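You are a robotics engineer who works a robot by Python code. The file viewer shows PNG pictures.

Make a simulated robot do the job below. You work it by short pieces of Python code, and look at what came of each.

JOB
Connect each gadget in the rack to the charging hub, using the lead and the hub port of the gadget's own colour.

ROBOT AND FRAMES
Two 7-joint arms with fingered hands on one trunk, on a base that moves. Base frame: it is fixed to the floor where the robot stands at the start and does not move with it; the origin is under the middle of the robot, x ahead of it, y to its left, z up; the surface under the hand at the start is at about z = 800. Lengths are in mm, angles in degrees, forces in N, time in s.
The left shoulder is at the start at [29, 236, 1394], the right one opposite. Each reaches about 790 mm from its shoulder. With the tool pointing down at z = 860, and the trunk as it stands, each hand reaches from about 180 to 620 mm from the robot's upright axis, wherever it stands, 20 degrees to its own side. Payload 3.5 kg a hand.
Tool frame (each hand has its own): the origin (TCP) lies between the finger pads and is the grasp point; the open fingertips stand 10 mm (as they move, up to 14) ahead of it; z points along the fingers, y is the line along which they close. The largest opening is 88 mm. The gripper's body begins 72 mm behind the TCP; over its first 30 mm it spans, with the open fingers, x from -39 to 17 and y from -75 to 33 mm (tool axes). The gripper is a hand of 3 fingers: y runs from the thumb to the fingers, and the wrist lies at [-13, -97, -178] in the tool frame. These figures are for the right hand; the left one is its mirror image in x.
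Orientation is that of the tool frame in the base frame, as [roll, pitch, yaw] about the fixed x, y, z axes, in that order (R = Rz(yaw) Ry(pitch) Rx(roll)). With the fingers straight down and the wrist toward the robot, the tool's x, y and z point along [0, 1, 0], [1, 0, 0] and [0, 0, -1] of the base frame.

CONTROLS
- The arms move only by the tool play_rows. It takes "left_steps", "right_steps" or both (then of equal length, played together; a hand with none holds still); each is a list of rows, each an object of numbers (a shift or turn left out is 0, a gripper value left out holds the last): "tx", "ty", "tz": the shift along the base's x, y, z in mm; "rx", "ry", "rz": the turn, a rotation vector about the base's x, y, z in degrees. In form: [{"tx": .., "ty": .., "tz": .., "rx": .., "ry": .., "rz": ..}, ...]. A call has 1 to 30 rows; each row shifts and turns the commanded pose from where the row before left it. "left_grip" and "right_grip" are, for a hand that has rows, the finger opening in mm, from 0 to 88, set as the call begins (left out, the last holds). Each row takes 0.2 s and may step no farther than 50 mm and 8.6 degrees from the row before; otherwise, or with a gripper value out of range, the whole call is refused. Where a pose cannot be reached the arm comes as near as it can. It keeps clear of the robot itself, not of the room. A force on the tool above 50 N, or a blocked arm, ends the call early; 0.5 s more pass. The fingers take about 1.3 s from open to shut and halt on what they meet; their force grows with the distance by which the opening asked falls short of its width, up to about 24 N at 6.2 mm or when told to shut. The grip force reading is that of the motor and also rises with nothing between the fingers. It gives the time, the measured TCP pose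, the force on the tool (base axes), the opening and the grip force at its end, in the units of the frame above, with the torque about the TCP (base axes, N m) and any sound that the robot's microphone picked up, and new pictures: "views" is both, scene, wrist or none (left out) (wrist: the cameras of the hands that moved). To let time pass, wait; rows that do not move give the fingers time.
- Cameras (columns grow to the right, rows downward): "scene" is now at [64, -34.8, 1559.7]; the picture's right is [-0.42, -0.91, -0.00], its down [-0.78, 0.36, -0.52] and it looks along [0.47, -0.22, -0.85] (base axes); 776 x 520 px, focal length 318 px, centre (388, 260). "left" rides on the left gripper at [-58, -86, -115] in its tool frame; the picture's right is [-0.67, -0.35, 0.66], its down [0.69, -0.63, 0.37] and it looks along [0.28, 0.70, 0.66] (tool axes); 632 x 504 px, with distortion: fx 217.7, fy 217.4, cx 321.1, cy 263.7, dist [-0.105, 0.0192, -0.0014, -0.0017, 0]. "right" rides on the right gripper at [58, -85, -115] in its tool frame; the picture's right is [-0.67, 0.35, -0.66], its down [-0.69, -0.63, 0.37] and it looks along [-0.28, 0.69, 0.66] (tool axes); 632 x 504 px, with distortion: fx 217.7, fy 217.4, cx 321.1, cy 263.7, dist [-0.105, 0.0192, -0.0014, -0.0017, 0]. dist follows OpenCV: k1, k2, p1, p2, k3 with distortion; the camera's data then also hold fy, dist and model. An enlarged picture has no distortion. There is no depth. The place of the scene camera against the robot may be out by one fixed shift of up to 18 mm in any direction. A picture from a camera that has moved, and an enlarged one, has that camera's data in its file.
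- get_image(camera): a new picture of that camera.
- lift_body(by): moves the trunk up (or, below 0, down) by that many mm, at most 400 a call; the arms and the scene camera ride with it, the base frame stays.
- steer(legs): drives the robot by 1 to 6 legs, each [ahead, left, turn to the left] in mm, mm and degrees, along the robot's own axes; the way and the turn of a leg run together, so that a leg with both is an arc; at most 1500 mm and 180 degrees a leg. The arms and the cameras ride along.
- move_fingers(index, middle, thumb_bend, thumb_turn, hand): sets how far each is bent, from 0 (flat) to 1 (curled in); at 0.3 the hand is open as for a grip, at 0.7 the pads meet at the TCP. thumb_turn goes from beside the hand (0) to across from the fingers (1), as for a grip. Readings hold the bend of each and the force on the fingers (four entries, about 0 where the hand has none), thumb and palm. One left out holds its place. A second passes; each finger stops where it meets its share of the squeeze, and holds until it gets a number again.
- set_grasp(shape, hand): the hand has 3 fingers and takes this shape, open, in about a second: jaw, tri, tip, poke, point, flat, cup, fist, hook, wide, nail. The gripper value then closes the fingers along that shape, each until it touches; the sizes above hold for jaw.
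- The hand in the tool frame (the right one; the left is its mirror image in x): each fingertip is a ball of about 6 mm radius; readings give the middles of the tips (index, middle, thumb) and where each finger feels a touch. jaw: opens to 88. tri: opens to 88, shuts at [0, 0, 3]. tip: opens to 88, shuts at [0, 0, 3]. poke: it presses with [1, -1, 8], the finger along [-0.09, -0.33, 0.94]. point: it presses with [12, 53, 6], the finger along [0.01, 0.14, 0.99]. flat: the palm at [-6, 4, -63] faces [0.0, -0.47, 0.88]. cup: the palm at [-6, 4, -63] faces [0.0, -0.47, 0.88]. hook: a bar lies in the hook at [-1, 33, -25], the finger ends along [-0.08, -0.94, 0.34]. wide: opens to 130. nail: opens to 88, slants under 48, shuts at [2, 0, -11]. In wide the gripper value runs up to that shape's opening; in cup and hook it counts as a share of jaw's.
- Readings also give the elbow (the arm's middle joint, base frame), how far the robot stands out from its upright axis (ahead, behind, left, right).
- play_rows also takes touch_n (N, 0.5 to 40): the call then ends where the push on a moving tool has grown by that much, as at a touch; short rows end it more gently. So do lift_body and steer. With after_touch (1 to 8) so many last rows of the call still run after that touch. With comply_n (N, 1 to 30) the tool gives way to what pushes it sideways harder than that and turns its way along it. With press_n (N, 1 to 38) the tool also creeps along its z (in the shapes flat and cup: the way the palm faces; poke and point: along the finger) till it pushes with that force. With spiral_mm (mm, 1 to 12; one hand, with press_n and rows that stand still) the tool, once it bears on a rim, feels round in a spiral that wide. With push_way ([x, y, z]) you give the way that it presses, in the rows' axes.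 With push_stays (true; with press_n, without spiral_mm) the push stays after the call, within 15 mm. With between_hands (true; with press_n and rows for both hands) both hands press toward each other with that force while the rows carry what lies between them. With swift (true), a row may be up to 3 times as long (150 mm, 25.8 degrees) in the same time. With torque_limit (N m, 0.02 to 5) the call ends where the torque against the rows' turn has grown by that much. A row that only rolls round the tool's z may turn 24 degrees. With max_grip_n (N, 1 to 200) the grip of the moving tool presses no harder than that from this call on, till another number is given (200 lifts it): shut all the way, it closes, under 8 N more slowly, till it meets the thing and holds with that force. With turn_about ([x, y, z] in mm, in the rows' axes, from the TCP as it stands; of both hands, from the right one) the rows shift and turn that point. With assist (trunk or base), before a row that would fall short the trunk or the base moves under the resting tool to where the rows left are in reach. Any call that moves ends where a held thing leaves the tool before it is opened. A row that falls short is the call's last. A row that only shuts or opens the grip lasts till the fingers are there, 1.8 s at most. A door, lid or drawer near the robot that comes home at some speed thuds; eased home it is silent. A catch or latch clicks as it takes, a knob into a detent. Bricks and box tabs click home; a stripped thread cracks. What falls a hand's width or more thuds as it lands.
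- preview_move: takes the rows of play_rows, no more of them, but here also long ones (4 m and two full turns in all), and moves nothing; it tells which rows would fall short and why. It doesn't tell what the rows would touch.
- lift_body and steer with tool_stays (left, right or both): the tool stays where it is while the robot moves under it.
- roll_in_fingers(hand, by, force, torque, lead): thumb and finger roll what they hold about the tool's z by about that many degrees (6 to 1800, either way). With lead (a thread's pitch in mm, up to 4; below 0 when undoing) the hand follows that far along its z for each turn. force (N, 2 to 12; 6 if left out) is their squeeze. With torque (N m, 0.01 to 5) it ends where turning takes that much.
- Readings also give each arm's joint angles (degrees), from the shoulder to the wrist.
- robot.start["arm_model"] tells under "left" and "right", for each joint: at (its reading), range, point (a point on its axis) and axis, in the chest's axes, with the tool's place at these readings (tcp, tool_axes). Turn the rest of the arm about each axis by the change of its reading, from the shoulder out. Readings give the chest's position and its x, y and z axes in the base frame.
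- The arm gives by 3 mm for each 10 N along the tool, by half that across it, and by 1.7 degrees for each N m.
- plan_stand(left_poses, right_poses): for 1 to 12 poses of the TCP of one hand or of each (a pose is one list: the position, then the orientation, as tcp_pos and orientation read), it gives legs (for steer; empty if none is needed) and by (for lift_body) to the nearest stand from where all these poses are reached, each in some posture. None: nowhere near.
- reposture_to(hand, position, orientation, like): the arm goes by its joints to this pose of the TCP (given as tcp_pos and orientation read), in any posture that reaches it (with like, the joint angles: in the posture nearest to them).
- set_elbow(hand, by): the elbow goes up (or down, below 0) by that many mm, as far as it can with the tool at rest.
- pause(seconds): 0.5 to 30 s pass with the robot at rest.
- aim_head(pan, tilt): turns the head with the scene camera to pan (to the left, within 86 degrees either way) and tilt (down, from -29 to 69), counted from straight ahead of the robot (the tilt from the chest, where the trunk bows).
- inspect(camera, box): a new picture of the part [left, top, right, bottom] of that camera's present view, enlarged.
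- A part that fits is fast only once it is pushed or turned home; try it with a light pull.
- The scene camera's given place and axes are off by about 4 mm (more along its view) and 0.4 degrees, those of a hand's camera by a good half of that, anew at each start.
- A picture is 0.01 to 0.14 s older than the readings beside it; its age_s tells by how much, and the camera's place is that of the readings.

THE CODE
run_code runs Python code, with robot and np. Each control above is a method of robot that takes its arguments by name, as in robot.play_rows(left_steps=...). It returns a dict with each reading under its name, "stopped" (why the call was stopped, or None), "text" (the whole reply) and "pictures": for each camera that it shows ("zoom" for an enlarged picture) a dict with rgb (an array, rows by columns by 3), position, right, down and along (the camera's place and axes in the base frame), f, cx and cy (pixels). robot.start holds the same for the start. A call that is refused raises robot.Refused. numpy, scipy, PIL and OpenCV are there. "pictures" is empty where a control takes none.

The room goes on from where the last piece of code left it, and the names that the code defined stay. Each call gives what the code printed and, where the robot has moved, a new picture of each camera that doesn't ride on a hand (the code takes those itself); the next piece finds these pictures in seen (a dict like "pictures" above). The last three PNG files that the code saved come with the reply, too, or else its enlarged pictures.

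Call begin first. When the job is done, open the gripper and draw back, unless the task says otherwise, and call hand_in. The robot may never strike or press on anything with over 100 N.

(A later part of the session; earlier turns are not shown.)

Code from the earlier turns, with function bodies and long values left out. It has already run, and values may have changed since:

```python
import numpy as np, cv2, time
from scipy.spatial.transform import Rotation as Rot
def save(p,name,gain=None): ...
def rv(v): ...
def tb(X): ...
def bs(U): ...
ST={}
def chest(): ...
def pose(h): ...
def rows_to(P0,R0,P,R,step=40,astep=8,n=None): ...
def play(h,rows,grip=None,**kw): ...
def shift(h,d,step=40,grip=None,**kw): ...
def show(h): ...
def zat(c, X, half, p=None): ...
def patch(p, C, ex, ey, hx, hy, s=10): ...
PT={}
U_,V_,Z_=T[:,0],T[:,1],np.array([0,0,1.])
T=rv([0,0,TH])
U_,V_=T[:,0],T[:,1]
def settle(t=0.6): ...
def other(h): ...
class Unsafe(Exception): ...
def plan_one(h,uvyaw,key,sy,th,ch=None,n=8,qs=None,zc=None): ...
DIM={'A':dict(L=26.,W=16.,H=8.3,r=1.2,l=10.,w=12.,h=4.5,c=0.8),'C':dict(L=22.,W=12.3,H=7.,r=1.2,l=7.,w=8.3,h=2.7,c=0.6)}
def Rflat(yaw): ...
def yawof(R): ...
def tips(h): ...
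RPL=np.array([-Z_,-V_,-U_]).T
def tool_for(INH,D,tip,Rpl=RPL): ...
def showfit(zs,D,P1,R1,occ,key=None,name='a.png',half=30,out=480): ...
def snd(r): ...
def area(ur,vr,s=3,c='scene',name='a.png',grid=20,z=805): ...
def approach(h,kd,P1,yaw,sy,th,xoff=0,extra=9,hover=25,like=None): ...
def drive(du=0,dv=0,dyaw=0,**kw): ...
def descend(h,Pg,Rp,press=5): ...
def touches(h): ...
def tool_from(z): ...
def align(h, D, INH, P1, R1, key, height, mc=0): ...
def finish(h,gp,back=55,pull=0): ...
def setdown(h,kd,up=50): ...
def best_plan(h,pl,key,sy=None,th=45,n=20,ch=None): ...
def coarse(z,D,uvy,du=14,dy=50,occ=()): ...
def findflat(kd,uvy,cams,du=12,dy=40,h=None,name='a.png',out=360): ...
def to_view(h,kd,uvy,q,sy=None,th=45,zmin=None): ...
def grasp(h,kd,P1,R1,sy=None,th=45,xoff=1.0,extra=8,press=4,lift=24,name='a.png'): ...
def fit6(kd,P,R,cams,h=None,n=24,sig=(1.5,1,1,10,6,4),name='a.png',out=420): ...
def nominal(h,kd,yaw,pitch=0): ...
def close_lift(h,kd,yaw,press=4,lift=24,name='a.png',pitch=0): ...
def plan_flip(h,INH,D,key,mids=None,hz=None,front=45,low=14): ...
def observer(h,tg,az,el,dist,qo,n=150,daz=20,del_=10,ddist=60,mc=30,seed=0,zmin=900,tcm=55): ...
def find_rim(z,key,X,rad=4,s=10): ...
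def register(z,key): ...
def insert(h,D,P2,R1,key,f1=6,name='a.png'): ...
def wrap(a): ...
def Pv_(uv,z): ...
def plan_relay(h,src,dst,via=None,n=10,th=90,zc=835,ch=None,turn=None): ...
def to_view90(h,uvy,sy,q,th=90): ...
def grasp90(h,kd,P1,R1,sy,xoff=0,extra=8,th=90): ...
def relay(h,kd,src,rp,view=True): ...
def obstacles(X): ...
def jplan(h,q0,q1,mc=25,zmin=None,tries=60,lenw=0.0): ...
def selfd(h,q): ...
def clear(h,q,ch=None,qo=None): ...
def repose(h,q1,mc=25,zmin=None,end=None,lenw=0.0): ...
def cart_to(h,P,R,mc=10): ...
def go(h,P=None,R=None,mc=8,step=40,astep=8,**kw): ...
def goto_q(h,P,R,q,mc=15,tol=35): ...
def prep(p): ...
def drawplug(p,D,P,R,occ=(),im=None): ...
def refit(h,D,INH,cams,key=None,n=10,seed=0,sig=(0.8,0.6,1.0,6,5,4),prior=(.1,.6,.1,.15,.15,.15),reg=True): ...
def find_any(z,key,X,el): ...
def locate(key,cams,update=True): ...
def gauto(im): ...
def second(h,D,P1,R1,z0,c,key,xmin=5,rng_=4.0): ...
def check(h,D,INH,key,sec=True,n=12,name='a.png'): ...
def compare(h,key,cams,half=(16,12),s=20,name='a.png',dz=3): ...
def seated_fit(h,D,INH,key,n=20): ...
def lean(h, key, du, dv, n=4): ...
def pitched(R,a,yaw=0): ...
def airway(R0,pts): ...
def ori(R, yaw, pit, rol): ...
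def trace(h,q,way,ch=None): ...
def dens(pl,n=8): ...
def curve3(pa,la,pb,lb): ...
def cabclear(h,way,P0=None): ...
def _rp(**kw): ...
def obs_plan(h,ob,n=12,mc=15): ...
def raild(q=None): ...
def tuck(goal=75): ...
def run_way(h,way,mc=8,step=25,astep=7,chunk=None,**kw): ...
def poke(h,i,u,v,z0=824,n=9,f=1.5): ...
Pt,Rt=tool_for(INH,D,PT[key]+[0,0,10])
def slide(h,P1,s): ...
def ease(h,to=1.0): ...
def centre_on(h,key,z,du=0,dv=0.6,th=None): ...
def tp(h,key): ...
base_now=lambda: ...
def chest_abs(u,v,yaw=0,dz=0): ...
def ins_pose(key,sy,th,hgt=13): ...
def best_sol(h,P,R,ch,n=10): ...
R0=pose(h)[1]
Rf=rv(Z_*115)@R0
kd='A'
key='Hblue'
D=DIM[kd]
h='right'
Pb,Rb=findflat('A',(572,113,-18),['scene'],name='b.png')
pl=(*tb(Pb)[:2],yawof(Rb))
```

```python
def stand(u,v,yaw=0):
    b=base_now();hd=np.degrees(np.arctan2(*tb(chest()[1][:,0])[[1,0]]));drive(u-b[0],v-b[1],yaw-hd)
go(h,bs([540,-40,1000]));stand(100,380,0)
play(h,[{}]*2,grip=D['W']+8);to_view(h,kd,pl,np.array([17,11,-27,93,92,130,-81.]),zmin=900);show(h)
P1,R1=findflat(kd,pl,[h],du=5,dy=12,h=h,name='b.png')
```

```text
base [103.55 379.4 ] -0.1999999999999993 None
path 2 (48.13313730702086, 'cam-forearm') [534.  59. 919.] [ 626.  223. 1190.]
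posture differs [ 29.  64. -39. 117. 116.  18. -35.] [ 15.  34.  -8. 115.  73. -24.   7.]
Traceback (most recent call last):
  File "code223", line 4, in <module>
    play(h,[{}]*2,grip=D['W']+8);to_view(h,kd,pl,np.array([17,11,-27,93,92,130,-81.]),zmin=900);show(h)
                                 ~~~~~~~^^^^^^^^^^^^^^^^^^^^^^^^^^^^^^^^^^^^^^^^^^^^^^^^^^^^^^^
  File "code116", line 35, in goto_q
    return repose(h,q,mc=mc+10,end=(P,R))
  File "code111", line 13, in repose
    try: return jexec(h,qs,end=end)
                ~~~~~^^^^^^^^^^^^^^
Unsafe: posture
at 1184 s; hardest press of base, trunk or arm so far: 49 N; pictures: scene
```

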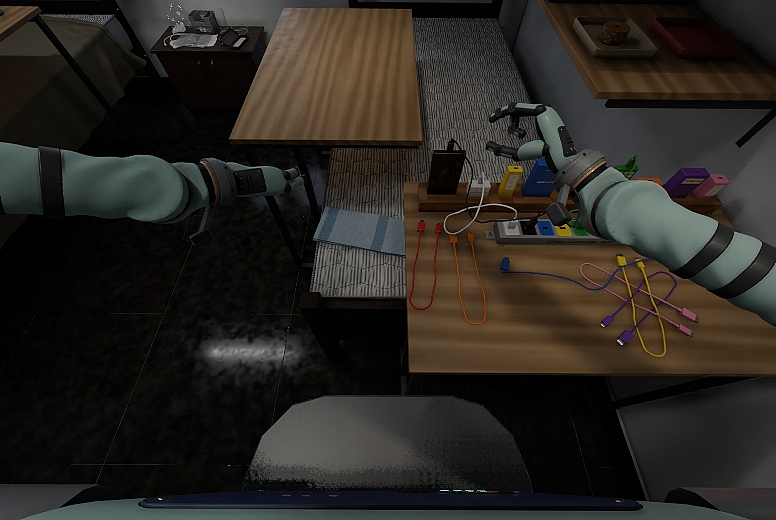

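```python
show(h)
for k in range(2):
    try: to_view(h,kd,pl,np.array([17,11,-27,93,92,130,-81.]),zmin=900);break
    except Unsafe as e: print('again',e)
show(h)
P1,R1=findflat(kd,pl,[h],du=5,dy=12,h=h,name='b.png')
```

```text
right tb [ 612.18  223.33 1117.9 ] z [ 0.54  0.72 -0.43] y [0.61 0.01 0.79] F [0.5, -0.2, -0.2] w 23.9 ff [0.0, 0.1, 0.1, 0.0, 0.1, 0.0] q [ 29.  64. -39. 117. 116.  18. -35.] elb [ 253. -114. 1126.]
right tb [533.17 107.26 842.4 ] z [ 0.66 -0.24 -0.71] y [-0.34 -0.94  0.  ] F [-0.6, -0.4, 0.4] w 23.9 ff [0.0, 0.0, 0.0, 0.0, 0.1, 0.0] q [ 12.  13. -30.  97.  92. 130. -78.] elb [198.  87. 953.]
found A [567.74 115.22] -20.4 [0.99 0.99 0.99]
at 1191 s; hardest press of base, trunk or arm so far: 49 N; pictures: scene, b.png
```

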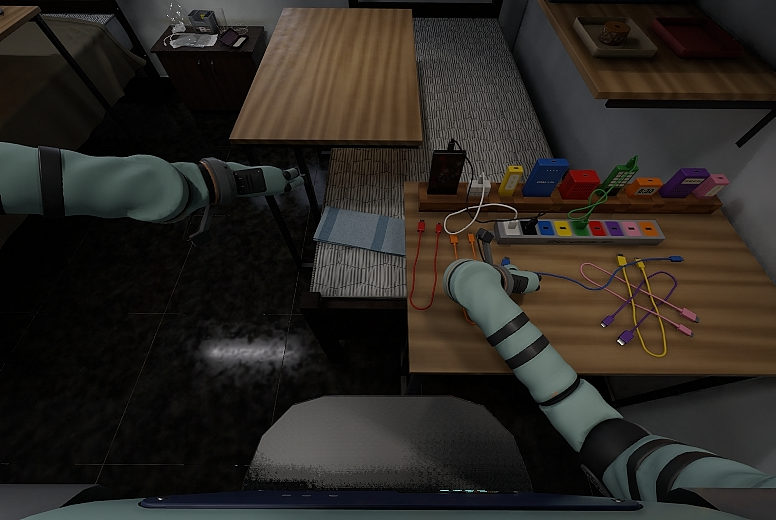

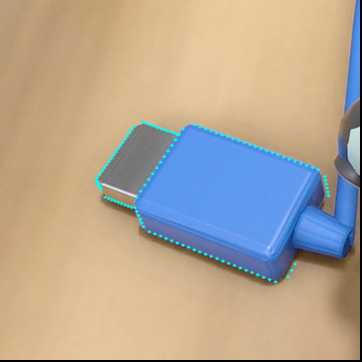

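```python
Pg,Rp=approach(h,'A',P1,yawof(R1),-1,45,xoff=0,extra=7)
descend(h,Pg,Rp,press=5);touches(h);print(ST['right_touch'],(tips(h)[[0,2]]-P1)@R1);save(zat(h,P1,60),'b.png')
```

```text
STOP stopped in row 9 (right hand): the force on the tool changed by as much as was asked; the commanded pose now lies on the row's line, as far along as the tool got
tips [560.81  98.52 808.6  572.2  131.09 808.23] F [-0.66 -0.06  3.79] [1.2, 0.0, 0.0, 0.0, 4.0, 0.0]
[[-5.2, 18.2, 9.3], None, [-5.4, -19.5, 10.3]] [[ -0.66 -18.07   3.1 ]
 [ -1.37  16.42   2.73]]
at 1203 s; hardest press of base, trunk or arm so far: 49 N; pictures: scene, b.png
```

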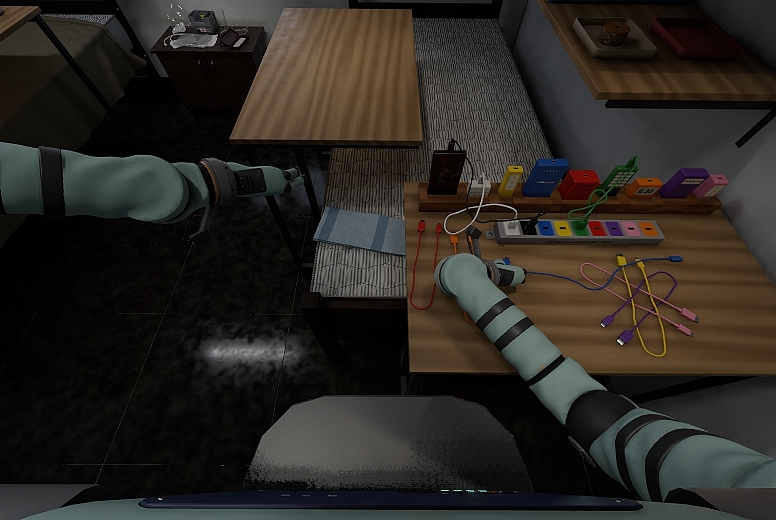

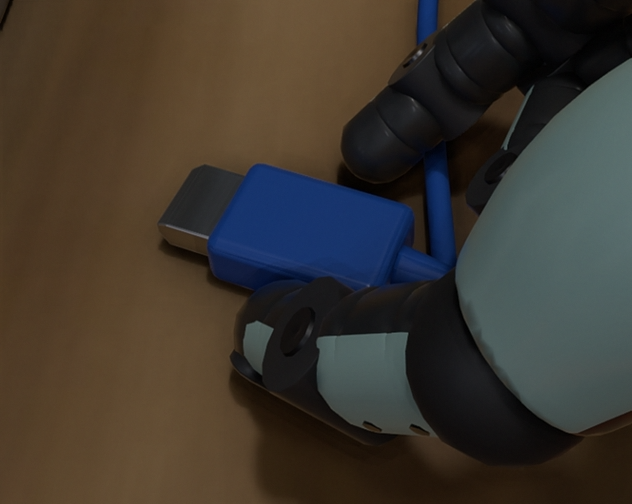

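```python
INH=close_lift(h,'A',yawof(R1),press=7,lift=15);show(h);print(ST['right_touch'],ST['right_fingertips']);print('in-hand angle',np.degrees(np.arccos(INH[1][2,0])))
```

```text
closed [565.   103.48 807.05 570.67 125.47 807.99] 11.0 [12.5, 0.0, 0.0, 0.0, 16.7, 0.0]
fit [0.97 0.96 0.96] [0.96] moved [ 0.71  0.72 -1.79] [3.3 0.5 0.1] tips [[-1.5, -11.4, 2.4], [-1.8, 12.6, 2.0]] reg []
 w 10.2 11.2
right tb [565.96 113.71 821.7 ] z [ 0.66 -0.24 -0.71] y [-0.35 -0.94 -0.  ] F [0.5, -0.1, -0.3] w 10.2 ff [11.2, 0.0, 0.0, 0.0, 11.3, 0.1] q [ 18.  13. -32.  86. 100. 126. -69.] elb [235.  92. 965.]
[[1.1, 9.1, 3.8], None, [0.9, -7.8, 3.0]] [[0.6, 11.5, 3.5], [-7.3, -1.2, -50.3], [1.1, -12.5, 2.8]]
in-hand angle 44.54942797813843
at 1206 s; hardest press of base, trunk or arm so far: 49 N; pictures: scene, a.png
```

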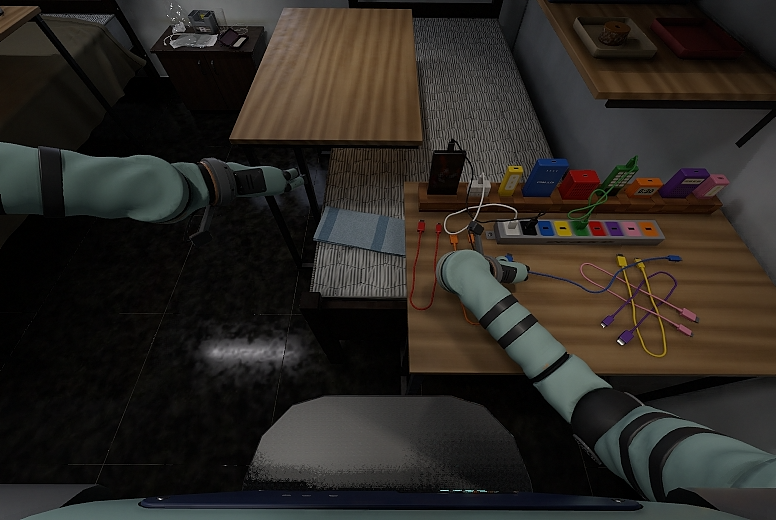

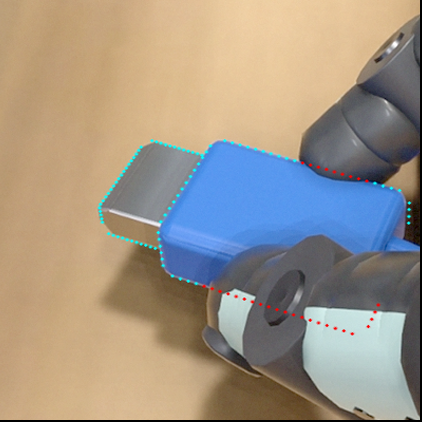

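```python
fp=plan_flip(h,INH,D,key,mids=[[545,30,885],[545,50,900]],front=70);fp=[x for x in fp if x[1]];print(cabclear(h,fp[0][2]))
run_way(h,fp[0][2][:-1],step=18,astep=6);settle(.5);show(h)
INH,P1,R1,zs,occ=refit(h,D,INH,[h],key,reg=False);showfit(zs,D,P1,R1,occ,name='b.png')
ob=observer('left',PT[key]+[0,0,8],115,22,270,fp[0][3],n=500,daz=8,del_=8,mc=20);op=obs_plan('left',ob,n=15)
```

```text
22 True (array([  63.,   61., -109.,   60.,   18.,   43.,  -17.]), (31.443908331345305, 'knuckle-plugHblack'), 30)
21 True (array([  64.,   61., -112.,   60.,   20.,   44.,  -19.]), (31.44387339566454, 'knuckle-plugHblack'), 30)
8.651455160771434 False (array([ 55.,   4.,  94.,  61., 139., 120., -31.]), (30.597920091936146, 'cam-forearm'), 4)
[(64, 'black', 'thumb'), (70, 'black', 'thumb'), (86, 'black', 'knuckle'), (88, 'black', 'knuckle'), (95, 'black', 'knuckle'), (75, 'black', 'knuckle'), (12, 'green', 'thumb')]
right tb [582.02  13.01 872.2 ] z [ 0.7   0.04 -0.71] y [-0.06  1.    0.  ] F [0.1, -1.2, 0.1] w 10.0 ff [11.4, 0.1, 0.0, 0.0, 11.5, 0.0] q [  60.   77. -105.   86.   22.   32.  -23.] elb [ 287. -122. 1230.]
fit [0.88 0.87 0.87] [0.87] moved [-0.2  -0.4  -1.15] [-3.7 -0.8  1.5] tips [[-2.0, -11.7, 3.6], [-1.6, 12.8, 2.6]] reg []
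  tip-port [-69.96   1.36  13.33] ang [-3.8 -0.8  1.3]
obs [600. 109. 917.] [  77.   -7. -100.   47.  126.   16. -116.] ((72.09168339921523, 'knuckle-other knuckle'), 122, 15, 275)
obs [652. 117. 955.] [  80.  -11. -108.   37.  114.   28. -112.] ((63.703653817949615, 'knuckle-other knuckle'), 112, 18, 258)
way [650. 144. 961.] [  77.   -8. -106.   47.  126.   48. -124.] ((56.293536931268434, 'thumb-cables'), np.float64(15.062844589240177), (66, 'black', 'thumb'), (119, 15, 261))
way [638. 174. 960.] [  77.    2. -104.   62.  122.   48. -125.] ((62.22317558383227, 'thumb-cables'), np.float64(25.410783047410295), (83, 'black', 'knuckle'), (116, 14, 298))
at 1218 s; hardest press of base, trunk or arm so far: 49 N; pictures: scene, b.png
```

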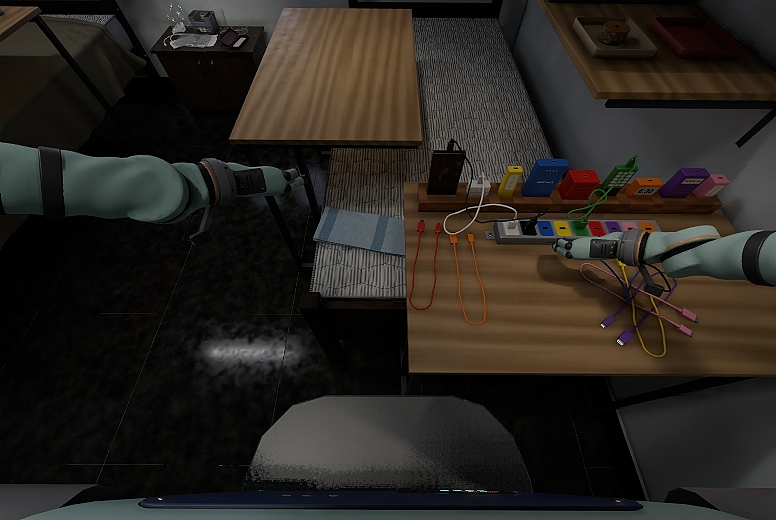

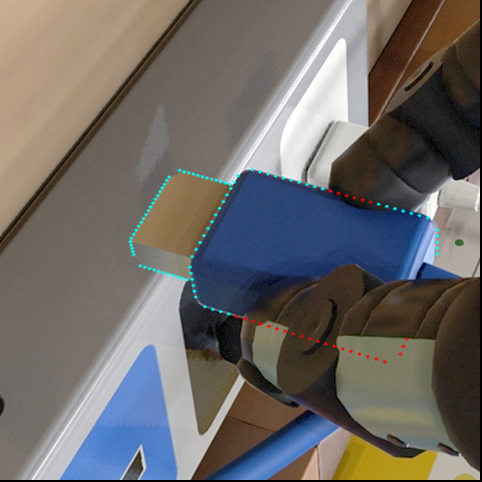

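```python
run_way('left',op[1][1],mc=10,step=40,astep=8)
Pt,Rt=tool_for(INH,D,PT[key]+[0,0,10]);go(h,Pt,Rt,step=10,mc=0);settle(.4)
INH,P1,R1,zs,occ=refit(h,D,INH,[h],key,reg=False);align(h,D,INH,P1,R1,key,6)
INH,P1,R1,P2=check(h,D,INH,key);save(zat('left',PT[key]+[0,0,30],90),'b.png')
```

```text
Traceback (most recent call last):
  File "code228", line 2, in <module>
    Pt,Rt=tool_for(INH,D,PT[key]+[0,0,10]);go(h,Pt,Rt,step=10,mc=0);settle(.4)
                                                                    ~~~~~~^^^^
  File "code20", line 3, in settle
    def settle(t=0.6): upd(robot.pause(seconds=t))
                           ~~~~~~~~~~~^^^^^^^^^^^
Refused: 0.4 is not a number from 0.5 to 30
at 1224 s; hardest press of base, trunk or arm so far: 49 N; pictures: scene
```

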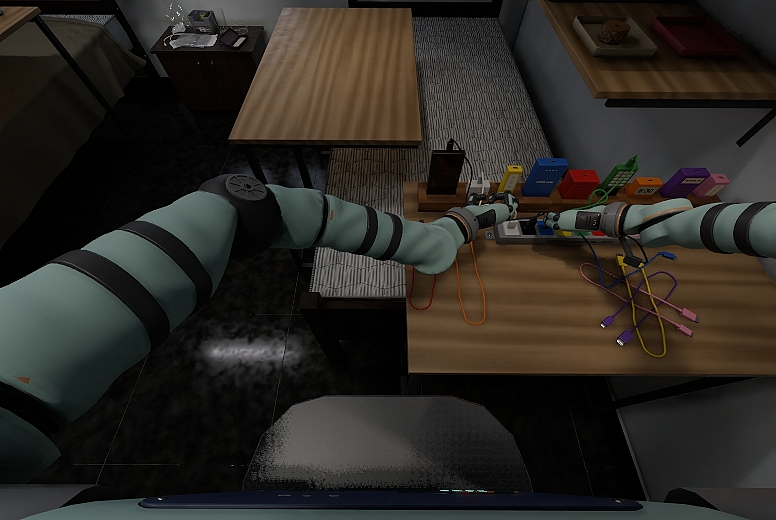

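```python
settle(.5)
INH,P1,R1,zs,occ=refit(h,D,INH,[h],key,reg=False);align(h,D,INH,P1,R1,key,6)
INH,P1,R1,P2=check(h,D,INH,key);save(zat('left',PT[key]+[0,0,30],90),'b.png')
```

```text
fit [0.99 0.98 0.98] [0.98] moved [0.03 0.01 0.15] [0.4 0.2 0. ] tips [[-2.1, -11.6, 3.5], [-1.7, 12.9, 2.3]] reg []
  tip-port [0.53 0.16 9.7 ] ang [0.5 0.  0.2]
fit [0.95 0.95 0.95] [0.95] moved [ 0.08 -0.14 -0.23] [-0.8 -0.1 -0.2] tips [[-2.1, -11.6, 3.6], [-1.8, 13.0, 2.8]] reg [array([-0.44, -0.36, -1.29])]
  tip-port [ 0.87 -0.71  4.67] ang [-0.6 -0.  -0. ]
second view: score 0.89 slide -2.00 across -0.00 reg [ 0.35  0.48 -0.93] tip-port [-0.67 -1.74  5.43]
at 1226 s; hardest press of base, trunk or arm so far: 49 N; pictures: scene, a.png, b.png
```

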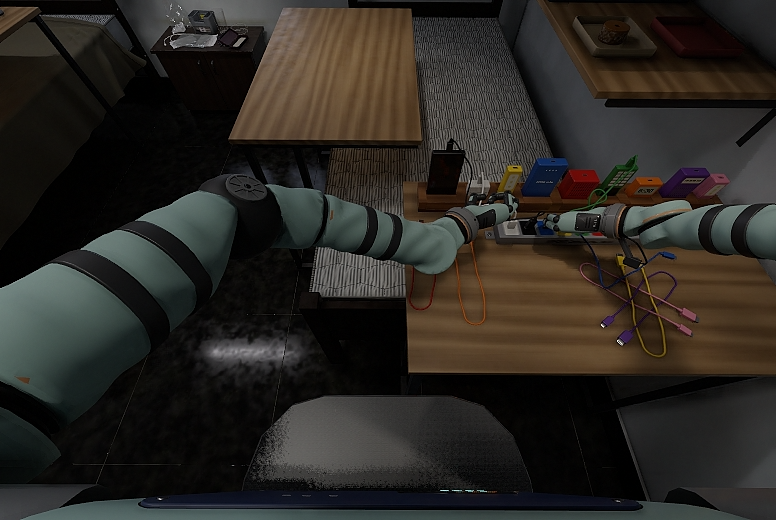

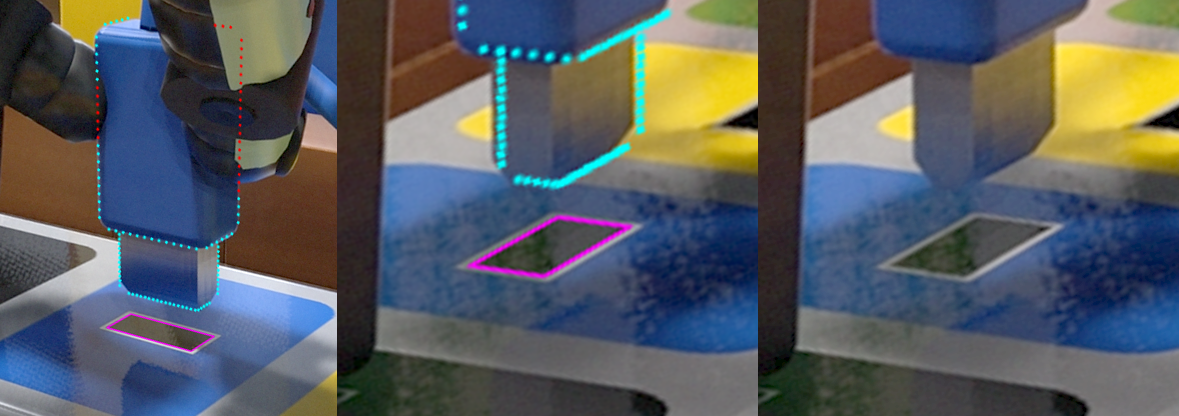

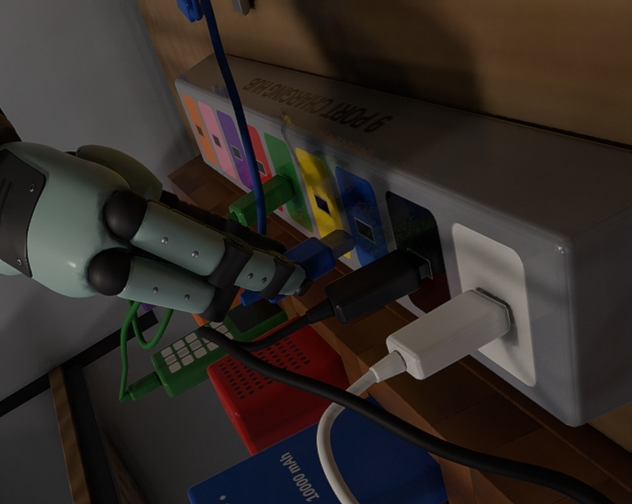

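```python
def push2(h,key,d,ref,fmax=16,maxd=18,step=1.3,verbose=True):
    # ref: tips (table axes, from the port) when the plug was aligned and unloaded
    log=[];sy=1 if h=='left' else -1;tot=0
    while d>-maxd:
        t=(tips(h)[[0,2]]-PT[key])@T;dz=(t[1,2]-t[0,2])-(ref[1,2]-ref[0,2]);a=float(np.clip(np.degrees(dz/abs(t[1,1]-t[0,1]))*0.7,-2,2.5)) if abs(dz)>0.5 else 0.
        if abs(tot+a)>16: a=0.
        tot+=a;w=-U_*a*sy/2;e=(ref.mean(0)-t.mean(0))[:2];l=bs([*np.clip(e*0.35,-.4,.4)*(abs(e)>0.7),0]);piv=tips(h)[[0,2]].mean(0)-pose(h)[0]
        r=play(h,[dict(tx=l[0]/2,ty=l[1]/2,tz=-step/2,rx=w[0],ry=w[1],rz=w[2])]*2+[{}]*2,turn_about=[float(x) for x in piv]);d-=step;F=tb(r[h+'_mean force'])
        log.append('%.1f F%s z%.1f/%.1f'%(d,F.round(0).astype(int).tolist(),*((tips(h)[[0,2]]-PT[key])[:,2])))
        if snd(r) or r['stopped'] or F[2]>fmax: break
    print(' | '.join(log),snd(r),'lean',round(tot,1),'w',r[h+'_width'],r[h+'_finger forces'][0],tp(h,key));return d,any('snap' in s for s in snd(r))
def insert2(h,D,P2,R1,key,f1=6,name='a.png'):
    e=P2+R1[:,0]*(D['L']/2+D['l'])-PT[key]
    shift(h,[-e[0],-e[1],-(e[2]-2.5)],step=1.2);play(h,[{}]*3);ref=(tips(h)[[0,2]]-PT[key])@T;print('ref',ref.round(1).tolist())
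    d,sn=push2(h,key,2.5,ref,fmax=f1,maxd=12)
    compare(h,key,[h,other(h)],half=(19,17),s=13,name=name,dz=11);return d,sn,ref
d,sn,ref=insert2(h,D,P2,R1,key,6)
```

```text
ref [[-1.7, 12.4, 27.2], [-0.6, -12.1, 26.8]]
1.2 F[0, 0, 0] z25.6/25.2 | -0.1 F[-1, 0, 1] z23.6/23.2 | -1.4 F[0, 0, 1] z23.6/24.3 | -2.7 F[0, 1, 3] z20.3/23.0 | -4.0 F[-1, 1, 3] z21.5/22.7 | -5.3 F[-1, 0, 5] z21.0/21.9 | -6.6 F[0, 0, 7] z21.0/22.0 [] lean 9.0 w 7.1 24.6 [[-0.3, 11.9, 21.0], [1.4, -10.1, 22.0]]
right right is [ 0.58 -0.81  0.  ] view [ 0.8   0.57 -0.21]
left right is [-0.89 -0.45  0.  ] view [ 0.44 -0.87 -0.25]
at 1235 s; hardest press of base, trunk or arm so far: 49 N; pictures: scene, a.png
```

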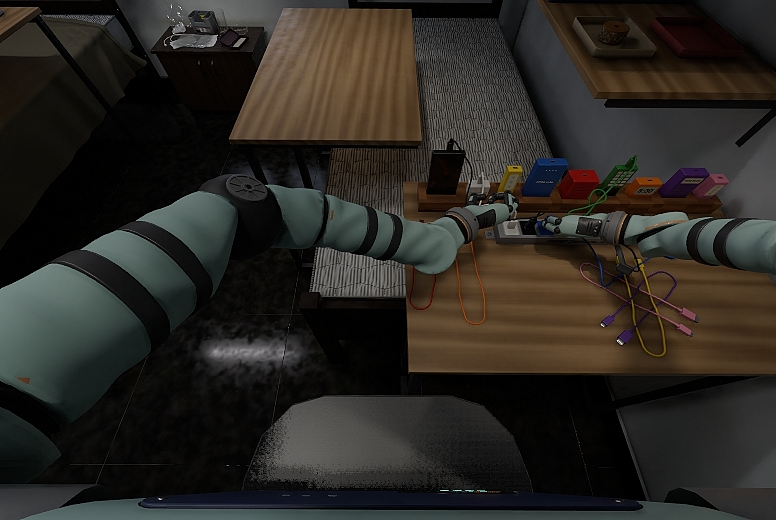

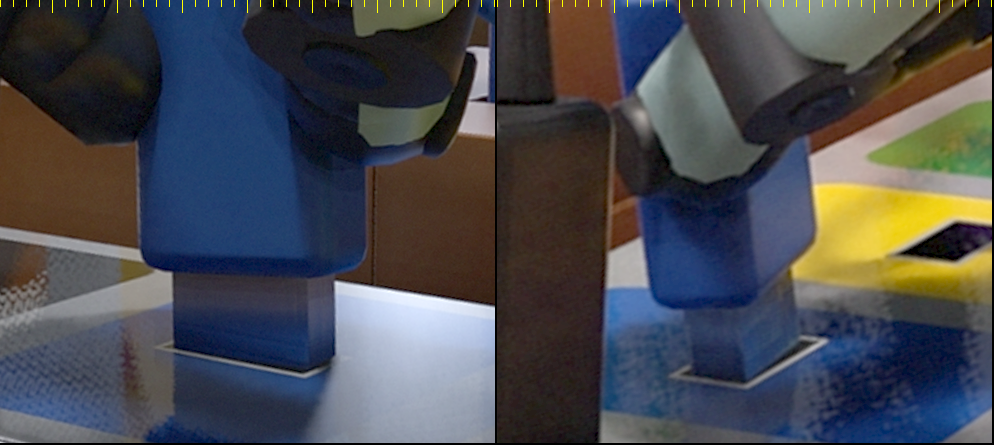

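```python
shift(h,bs([-1.8,-1.6,0]),step=.8);r=play(h,[{}]*2);print(tb(r[h+'_mean force']),tp(h,key))
ref2=ref.copy();ref2[:,1]-=0.7
d,sn=push2(h,key,d,ref2,fmax=13,maxd=15,step=1.2);compare(h,key,[h,'left'],half=(19,17),s=13,dz=11)
```

```text
[-0.24  0.61  5.86] [[-1.2, 10.5, 20.0], [1.2, -11.2, 20.4]]
-7.8 F[-1, 0, 8] z19.9/19.7 | -9.0 F[0, 0, 10] z19.5/20.6 | -10.2 F[-2, 1, 10] z20.5/21.0 | -11.4 F[-1, 0, 11] z19.6/21.2 | -12.6 F[-2, 1, 12] z19.6/20.3 | -13.8 F[-2, 1, 13] z19.2/21.3 | -15.0 F[-2, 2, 13] z16.0/19.0 | -16.2 F[-1, 2, 13] z16.3/20.3 [] lean 14.8 w 6.8 27.7 [[-2.1, 13.4, 16.3], [4.2, -8.4, 20.3]]
right right is [ 0.6 -0.8  0. ] view [ 0.8   0.6  -0.01]
left right is [-0.89 -0.45  0.  ] view [ 0.44 -0.86 -0.25]
at 1244 s; hardest press of base, trunk or arm so far: 49 N; pictures: scene, a.png
```

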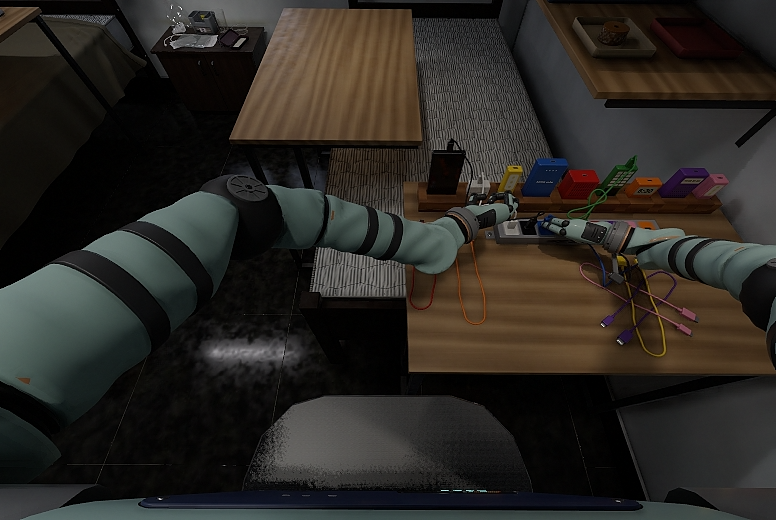

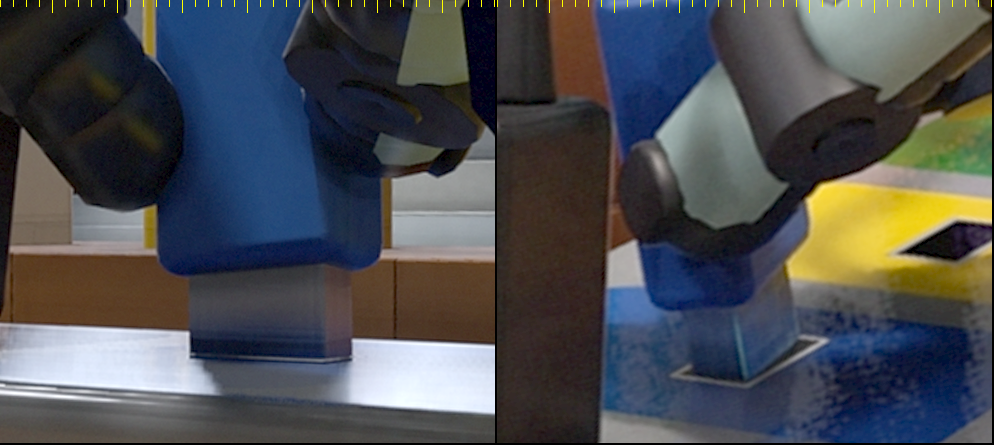

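```python
ease(h,2.5);print(tp(h,key))
Ph,Rh=pose(h);t=tips(h)[[0,2]];e=t[0]-t[1];e/=np.linalg.norm(e);dR=Rot.align_vectors([V_],[e])[0].as_matrix();m=t.mean(0);mt=(m-PT[key])@T
play(h,rows_to(Ph,Rh,m+bs([-1.5-mt[0],-mt[1],0])+dR@(Ph-m),dR@Rh,1,2)+[{}]*2);print(tp(h,key),tb(ST[h+'_mean force']))
compare(h,key,[h,'left'],half=(19,17),s=13,dz=11,name='b.png')
ease(h,0.3);play(h,[{}]*4,grip=24);centre_on(h,key,24,du=0,dv=0.4,th=45);compare(h,key,[h,'left'],half=(19,19),s=12,dz=15)
```

```text
eased 2.93
[[-2.6, 10.1, 16.8], [2.9, -10.9, 19.6]]
[[-2.8, 9.6, 17.0], [0.0, -12.9, 20.9]] [0.03 2.49 1.33]
right right is [ 0.35 -0.94  0.  ] view [0.94 0.35 0.04]
left right is [-0.89 -0.45  0.  ] view [ 0.43 -0.87 -0.25]
eased 0.02
tips [[0.2, 17.4, 25.1], [-0.9, -19.5, 24.3]]
right right is [ 0.54 -0.84  0.  ] view [ 0.8   0.52 -0.31]
left right is [-0.89 -0.45  0.  ] view [ 0.44 -0.87 -0.23]
at 1257 s; hardest press of base, trunk or arm so far: 49 N; pictures: scene, b.png, a.png
```

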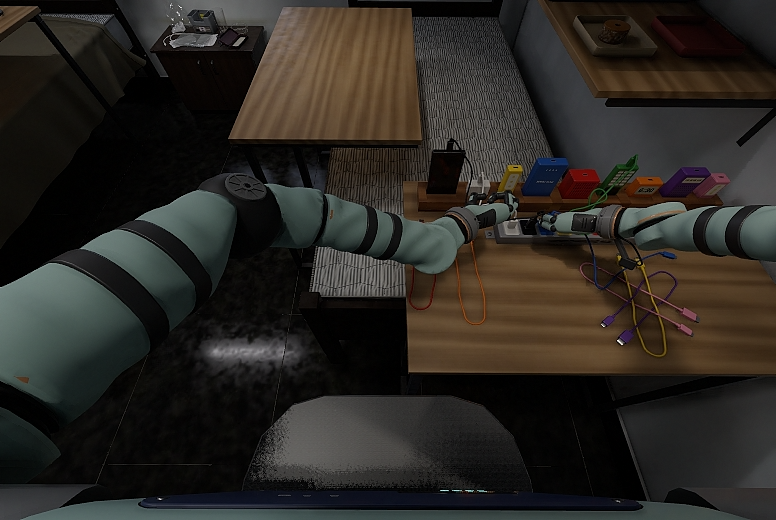

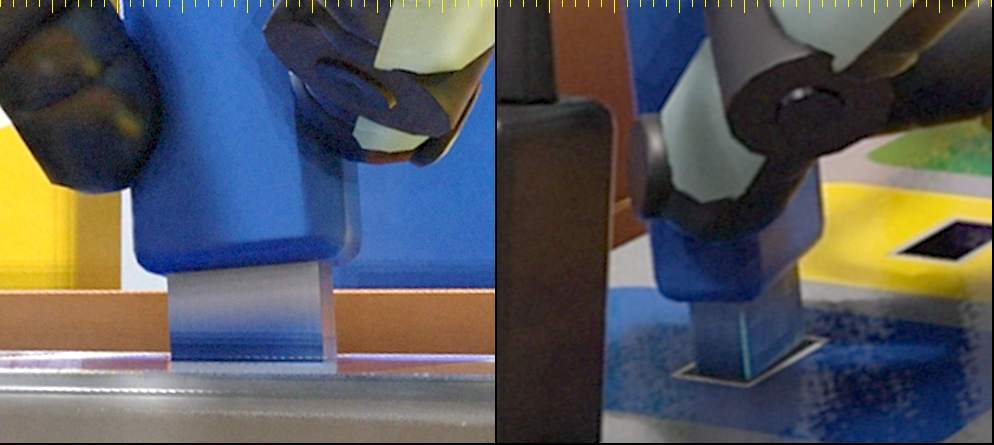

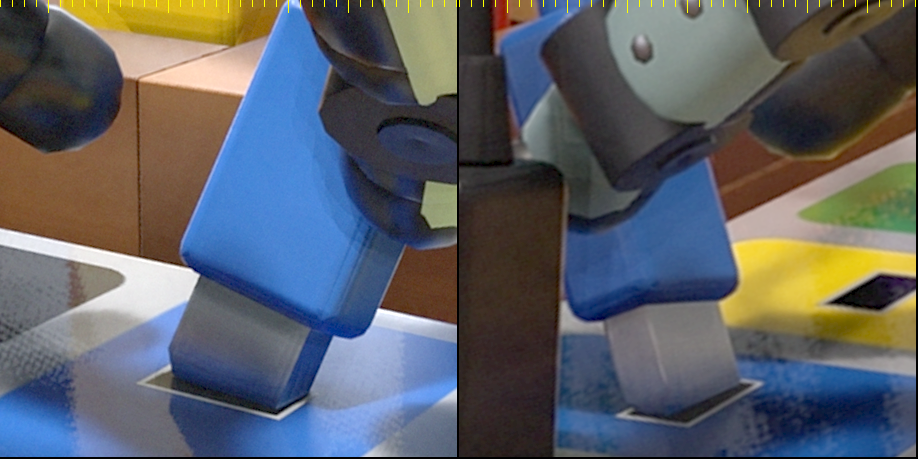

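```python
Rg=rv(V_*28)@rv(U_*12)@RPL;Pg_=PT[key]+[0,0,0.5]-Rg[:,0]*22
P6,R6=fit6('A',Pg_,Rg,[h,'left'],h=h,n=30,sig=(1.5,1,1,8,6,6));print(tb(P6-PT[key]),tb(R6[:,0]),tb(R6[:,1]))
save(zat('left',PT[key]+[0,0,30],70),'b.png');save(zat('scene',PT[key]+[0,0,30],65),'c.png')
```

```text
fit6 [665.25   8.18 850.34] [-25.2  62.8 152.9] [0.87 0.86 0.86]
[ 8.8  -4.36 19.22] [-0.41  0.21 -0.89] [-0.08 -0.98 -0.19]
at 1257 s; hardest press of base, trunk or arm so far: 49 N; pictures: a.png, b.png, c.png
```

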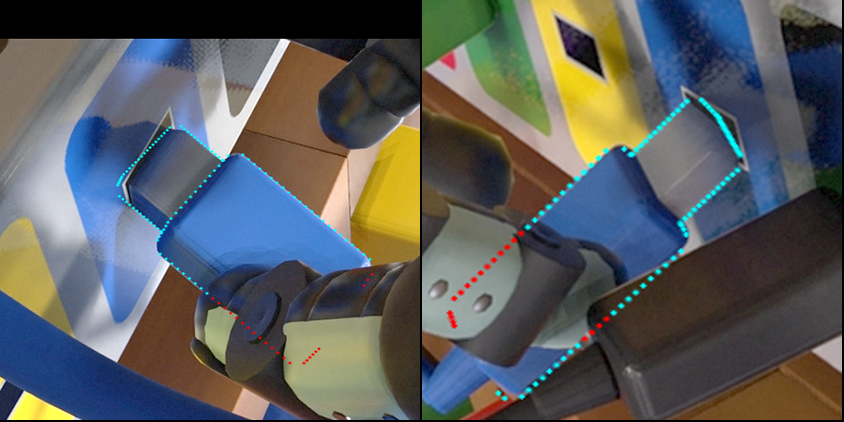

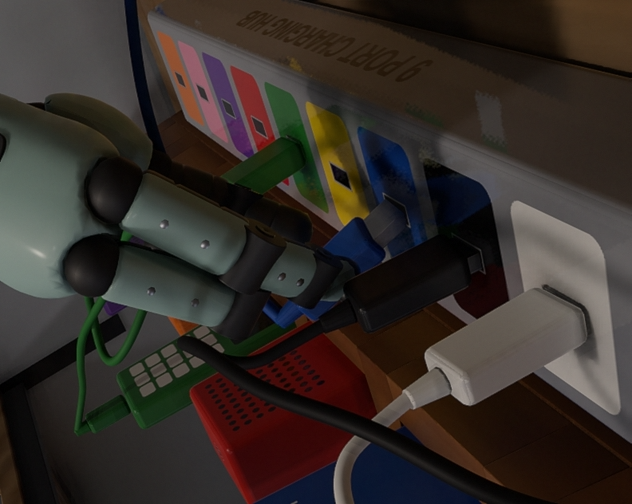

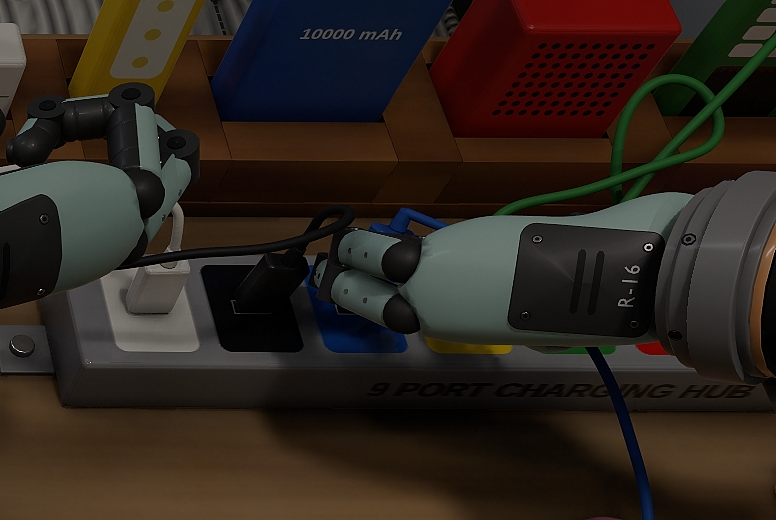

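```python
Ph,Rh=pose(h);t=tips(h)[[0,2]];e=t[0]-t[1];e/=np.linalg.norm(e);yy=R6[:,1]*np.sign(R6[:,1]@e);dR=Rot.align_vectors([yy],[e])[0].as_matrix();m=t.mean(0)
tg=P6-R6[:,0]*2.5
play(h,rows_to(Ph,Rh,tg+dR@(Ph-m),dR@Rh,1.5,2)+[{}]*2);settle(.5);print(tp(h,key))
P6,R6=fit6('A',P6,R6,[h,'left'],h=h,n=16,sig=(1.5,1,1,6,6,6));print(tb(P6-PT[key]),tb(R6[:,0]),(tips(h)[[0,2]]-P6)@R6)
```

```text
[[12.7, 13.7, 23.5], [10.0, -22.5, 16.3]]
fit6 [668.63   7.22 848.3 ] [-22.5  51.3 154.5] [0.82 0.81 0.81]
[12.18 -5.31 17.19] [-0.56  0.27 -0.78] [[ -0.12 -19.85   2.58]
 [ -2.69  17.05   1.91]]
at 1260 s; hardest press of base, trunk or arm so far: 49 N; pictures: scene, a.png
```

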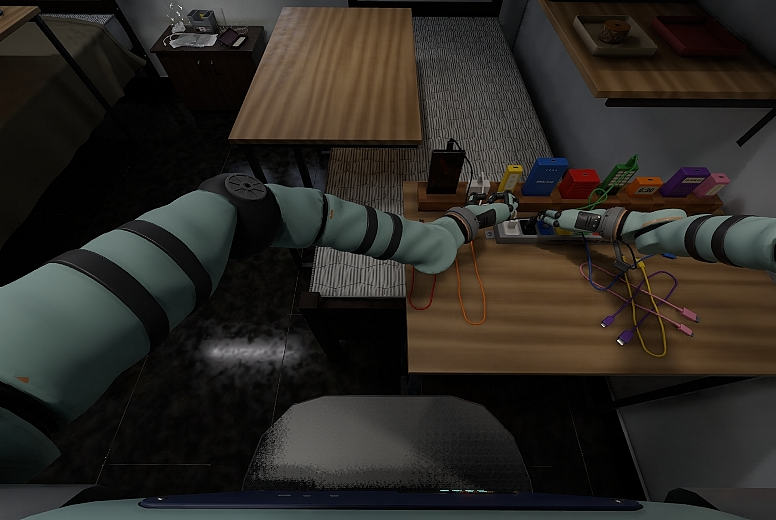

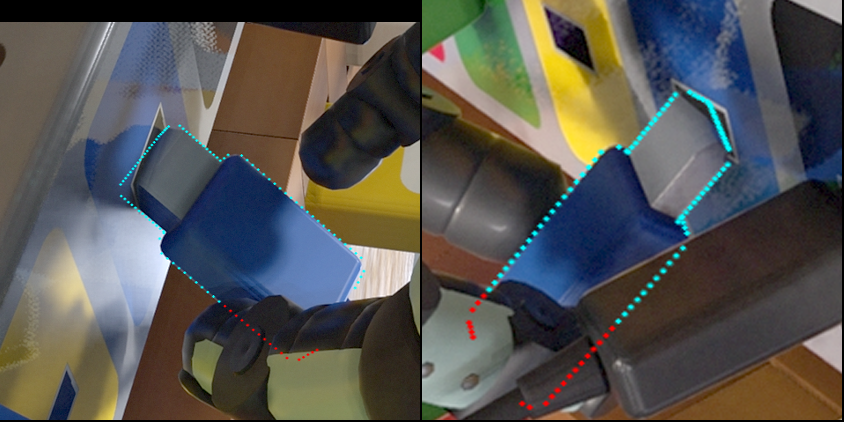

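```python
shift(h,-R6[:,2]*2.8-R6[:,0]*1.5+R6[:,1]*0.8,step=1);play(h,[{}]*2)
r=play(h,[{}]*6,grip=0,max_grip_n=5);print(r[h+'_width'],r[h+'_finger forces'],tp(h,key));settle(.5)
P6,R6=fit6('A',P6,R6,[h,'left'],h=h,n=20,sig=(1.5,1,1,8,6,6));print(tb(P6-PT[key]),tb(R6[:,0]),(tips(h)[[0,2]]-P6)@R6)
```

```text
STOP stopped in row 4 (right hand): the held thing left the tool; the commanded pose is now the measured one
0.2 [0.0, 0.1, 0.1, 0.1, 0.0, 0.0] [[13.5, 3.6, 20.5], [11.8, -10.2, 19.3]]
fit6 [671.45   8.7  852.81] [-17.8  55.5 154.2] [0.54 0.54 0.53]
[15.   -3.83 21.69] [-0.51  0.25 -0.82] [[ 3.94 -1.27  2.23]
 [ 1.61  6.19 -0.56]]
at 1264 s; hardest press of base, trunk or arm so far: 49 N; pictures: scene, a.png
```

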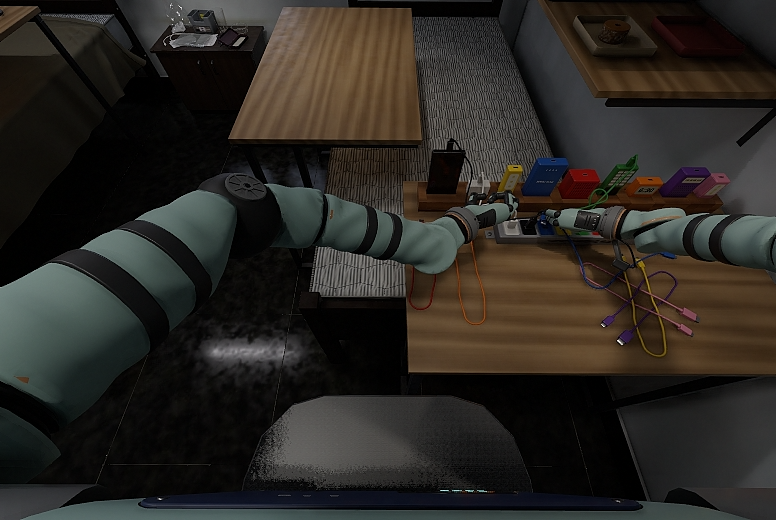

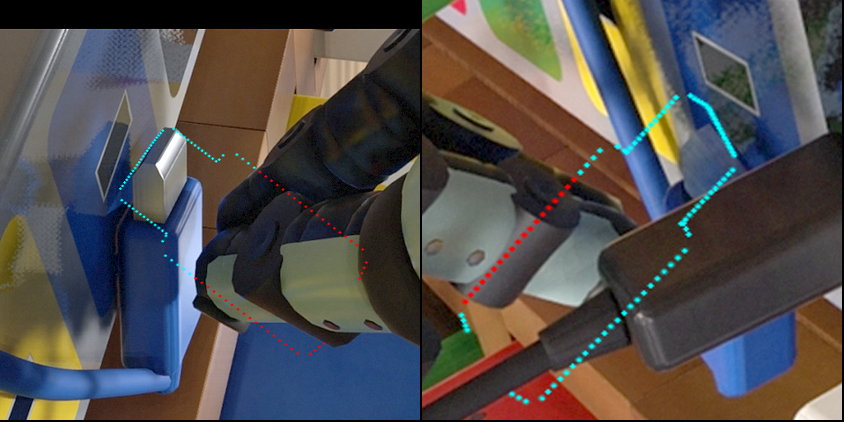

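```python
shift(h,bs([-12,0,22]),step=5);play(h,[{}]*4,grip=25,max_grip_n=200);settle(.5)
P6,R6=fit6('A',bs([680,10,835.6]),Rflat(180),[h,'left'],h=h,n=50,sig=(3,3,1,4,4,10));print(tb(P6),yawof(R6))
save(zat(h,P6,110),'b.png');save(zat('left',P6,70),'c.png')
```

```text
fit6 [683.62   8.1  835.23] [  0.1  -1.  158. ] [0.69 0.69 0.68]
[683.62   8.1  835.23] 158.04758197679095
at 1269 s; hardest press of base, trunk or arm so far: 49 N; pictures: scene, a.png, b.png, c.png
```

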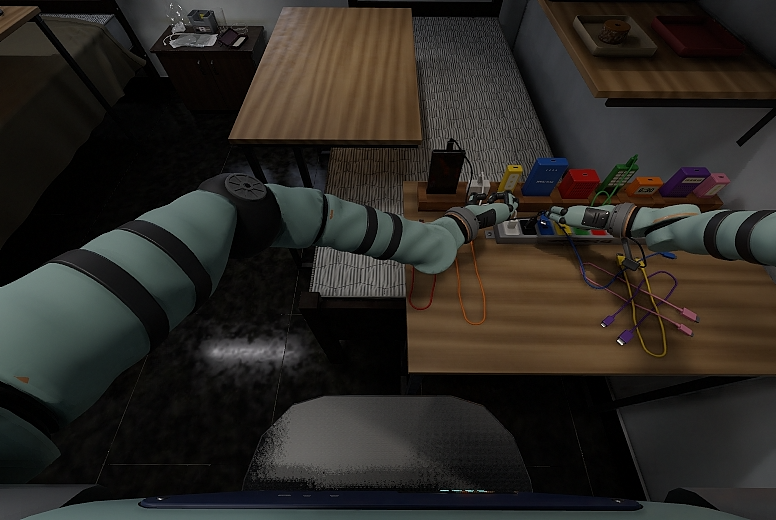

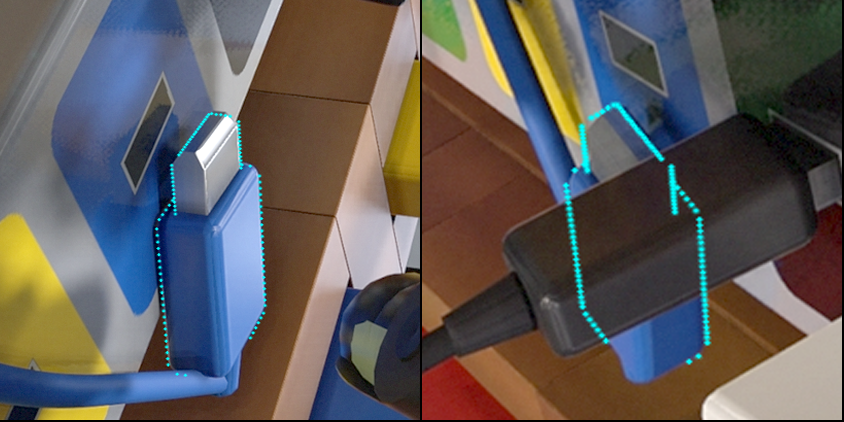

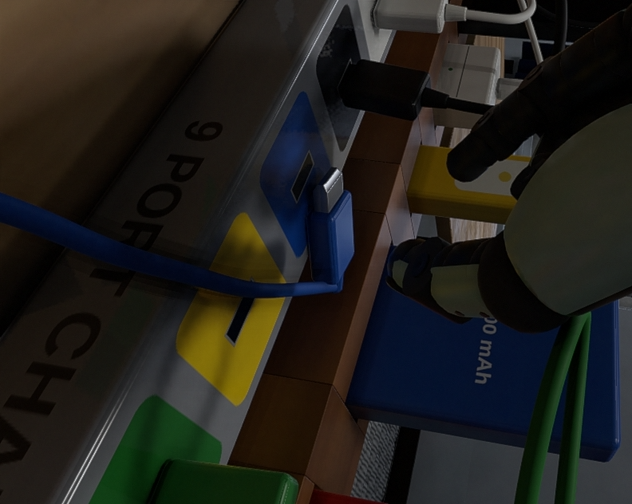

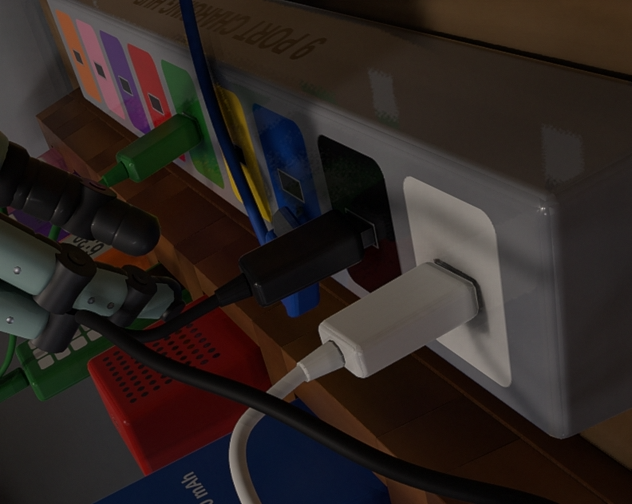

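```python
ims=[]
for c,k in(('left','Hwhite'),('left','Hblack'),('left','Hgreen'),('right','Hblack')):
    z=zat(c,PT[k]+[0,0,12],53);X=PT[k]+[0,0,12];v=X-z['position'];v/=np.linalg.norm(v);ex=np.cross(v,Z_);ex/=np.linalg.norm(ex)
    im=drawplug(z,DIM['A'],PT[k]+[0,0,13],RPL);ims.append(gauto(patch(dict(z,rgb=im),X,ex,np.cross(v,ex),15,22,9)))
save(np.hstack(ims),'a.png')
```

```text
at 1269 s; hardest press of base, trunk or arm so far: 49 N; pictures: a.png
```

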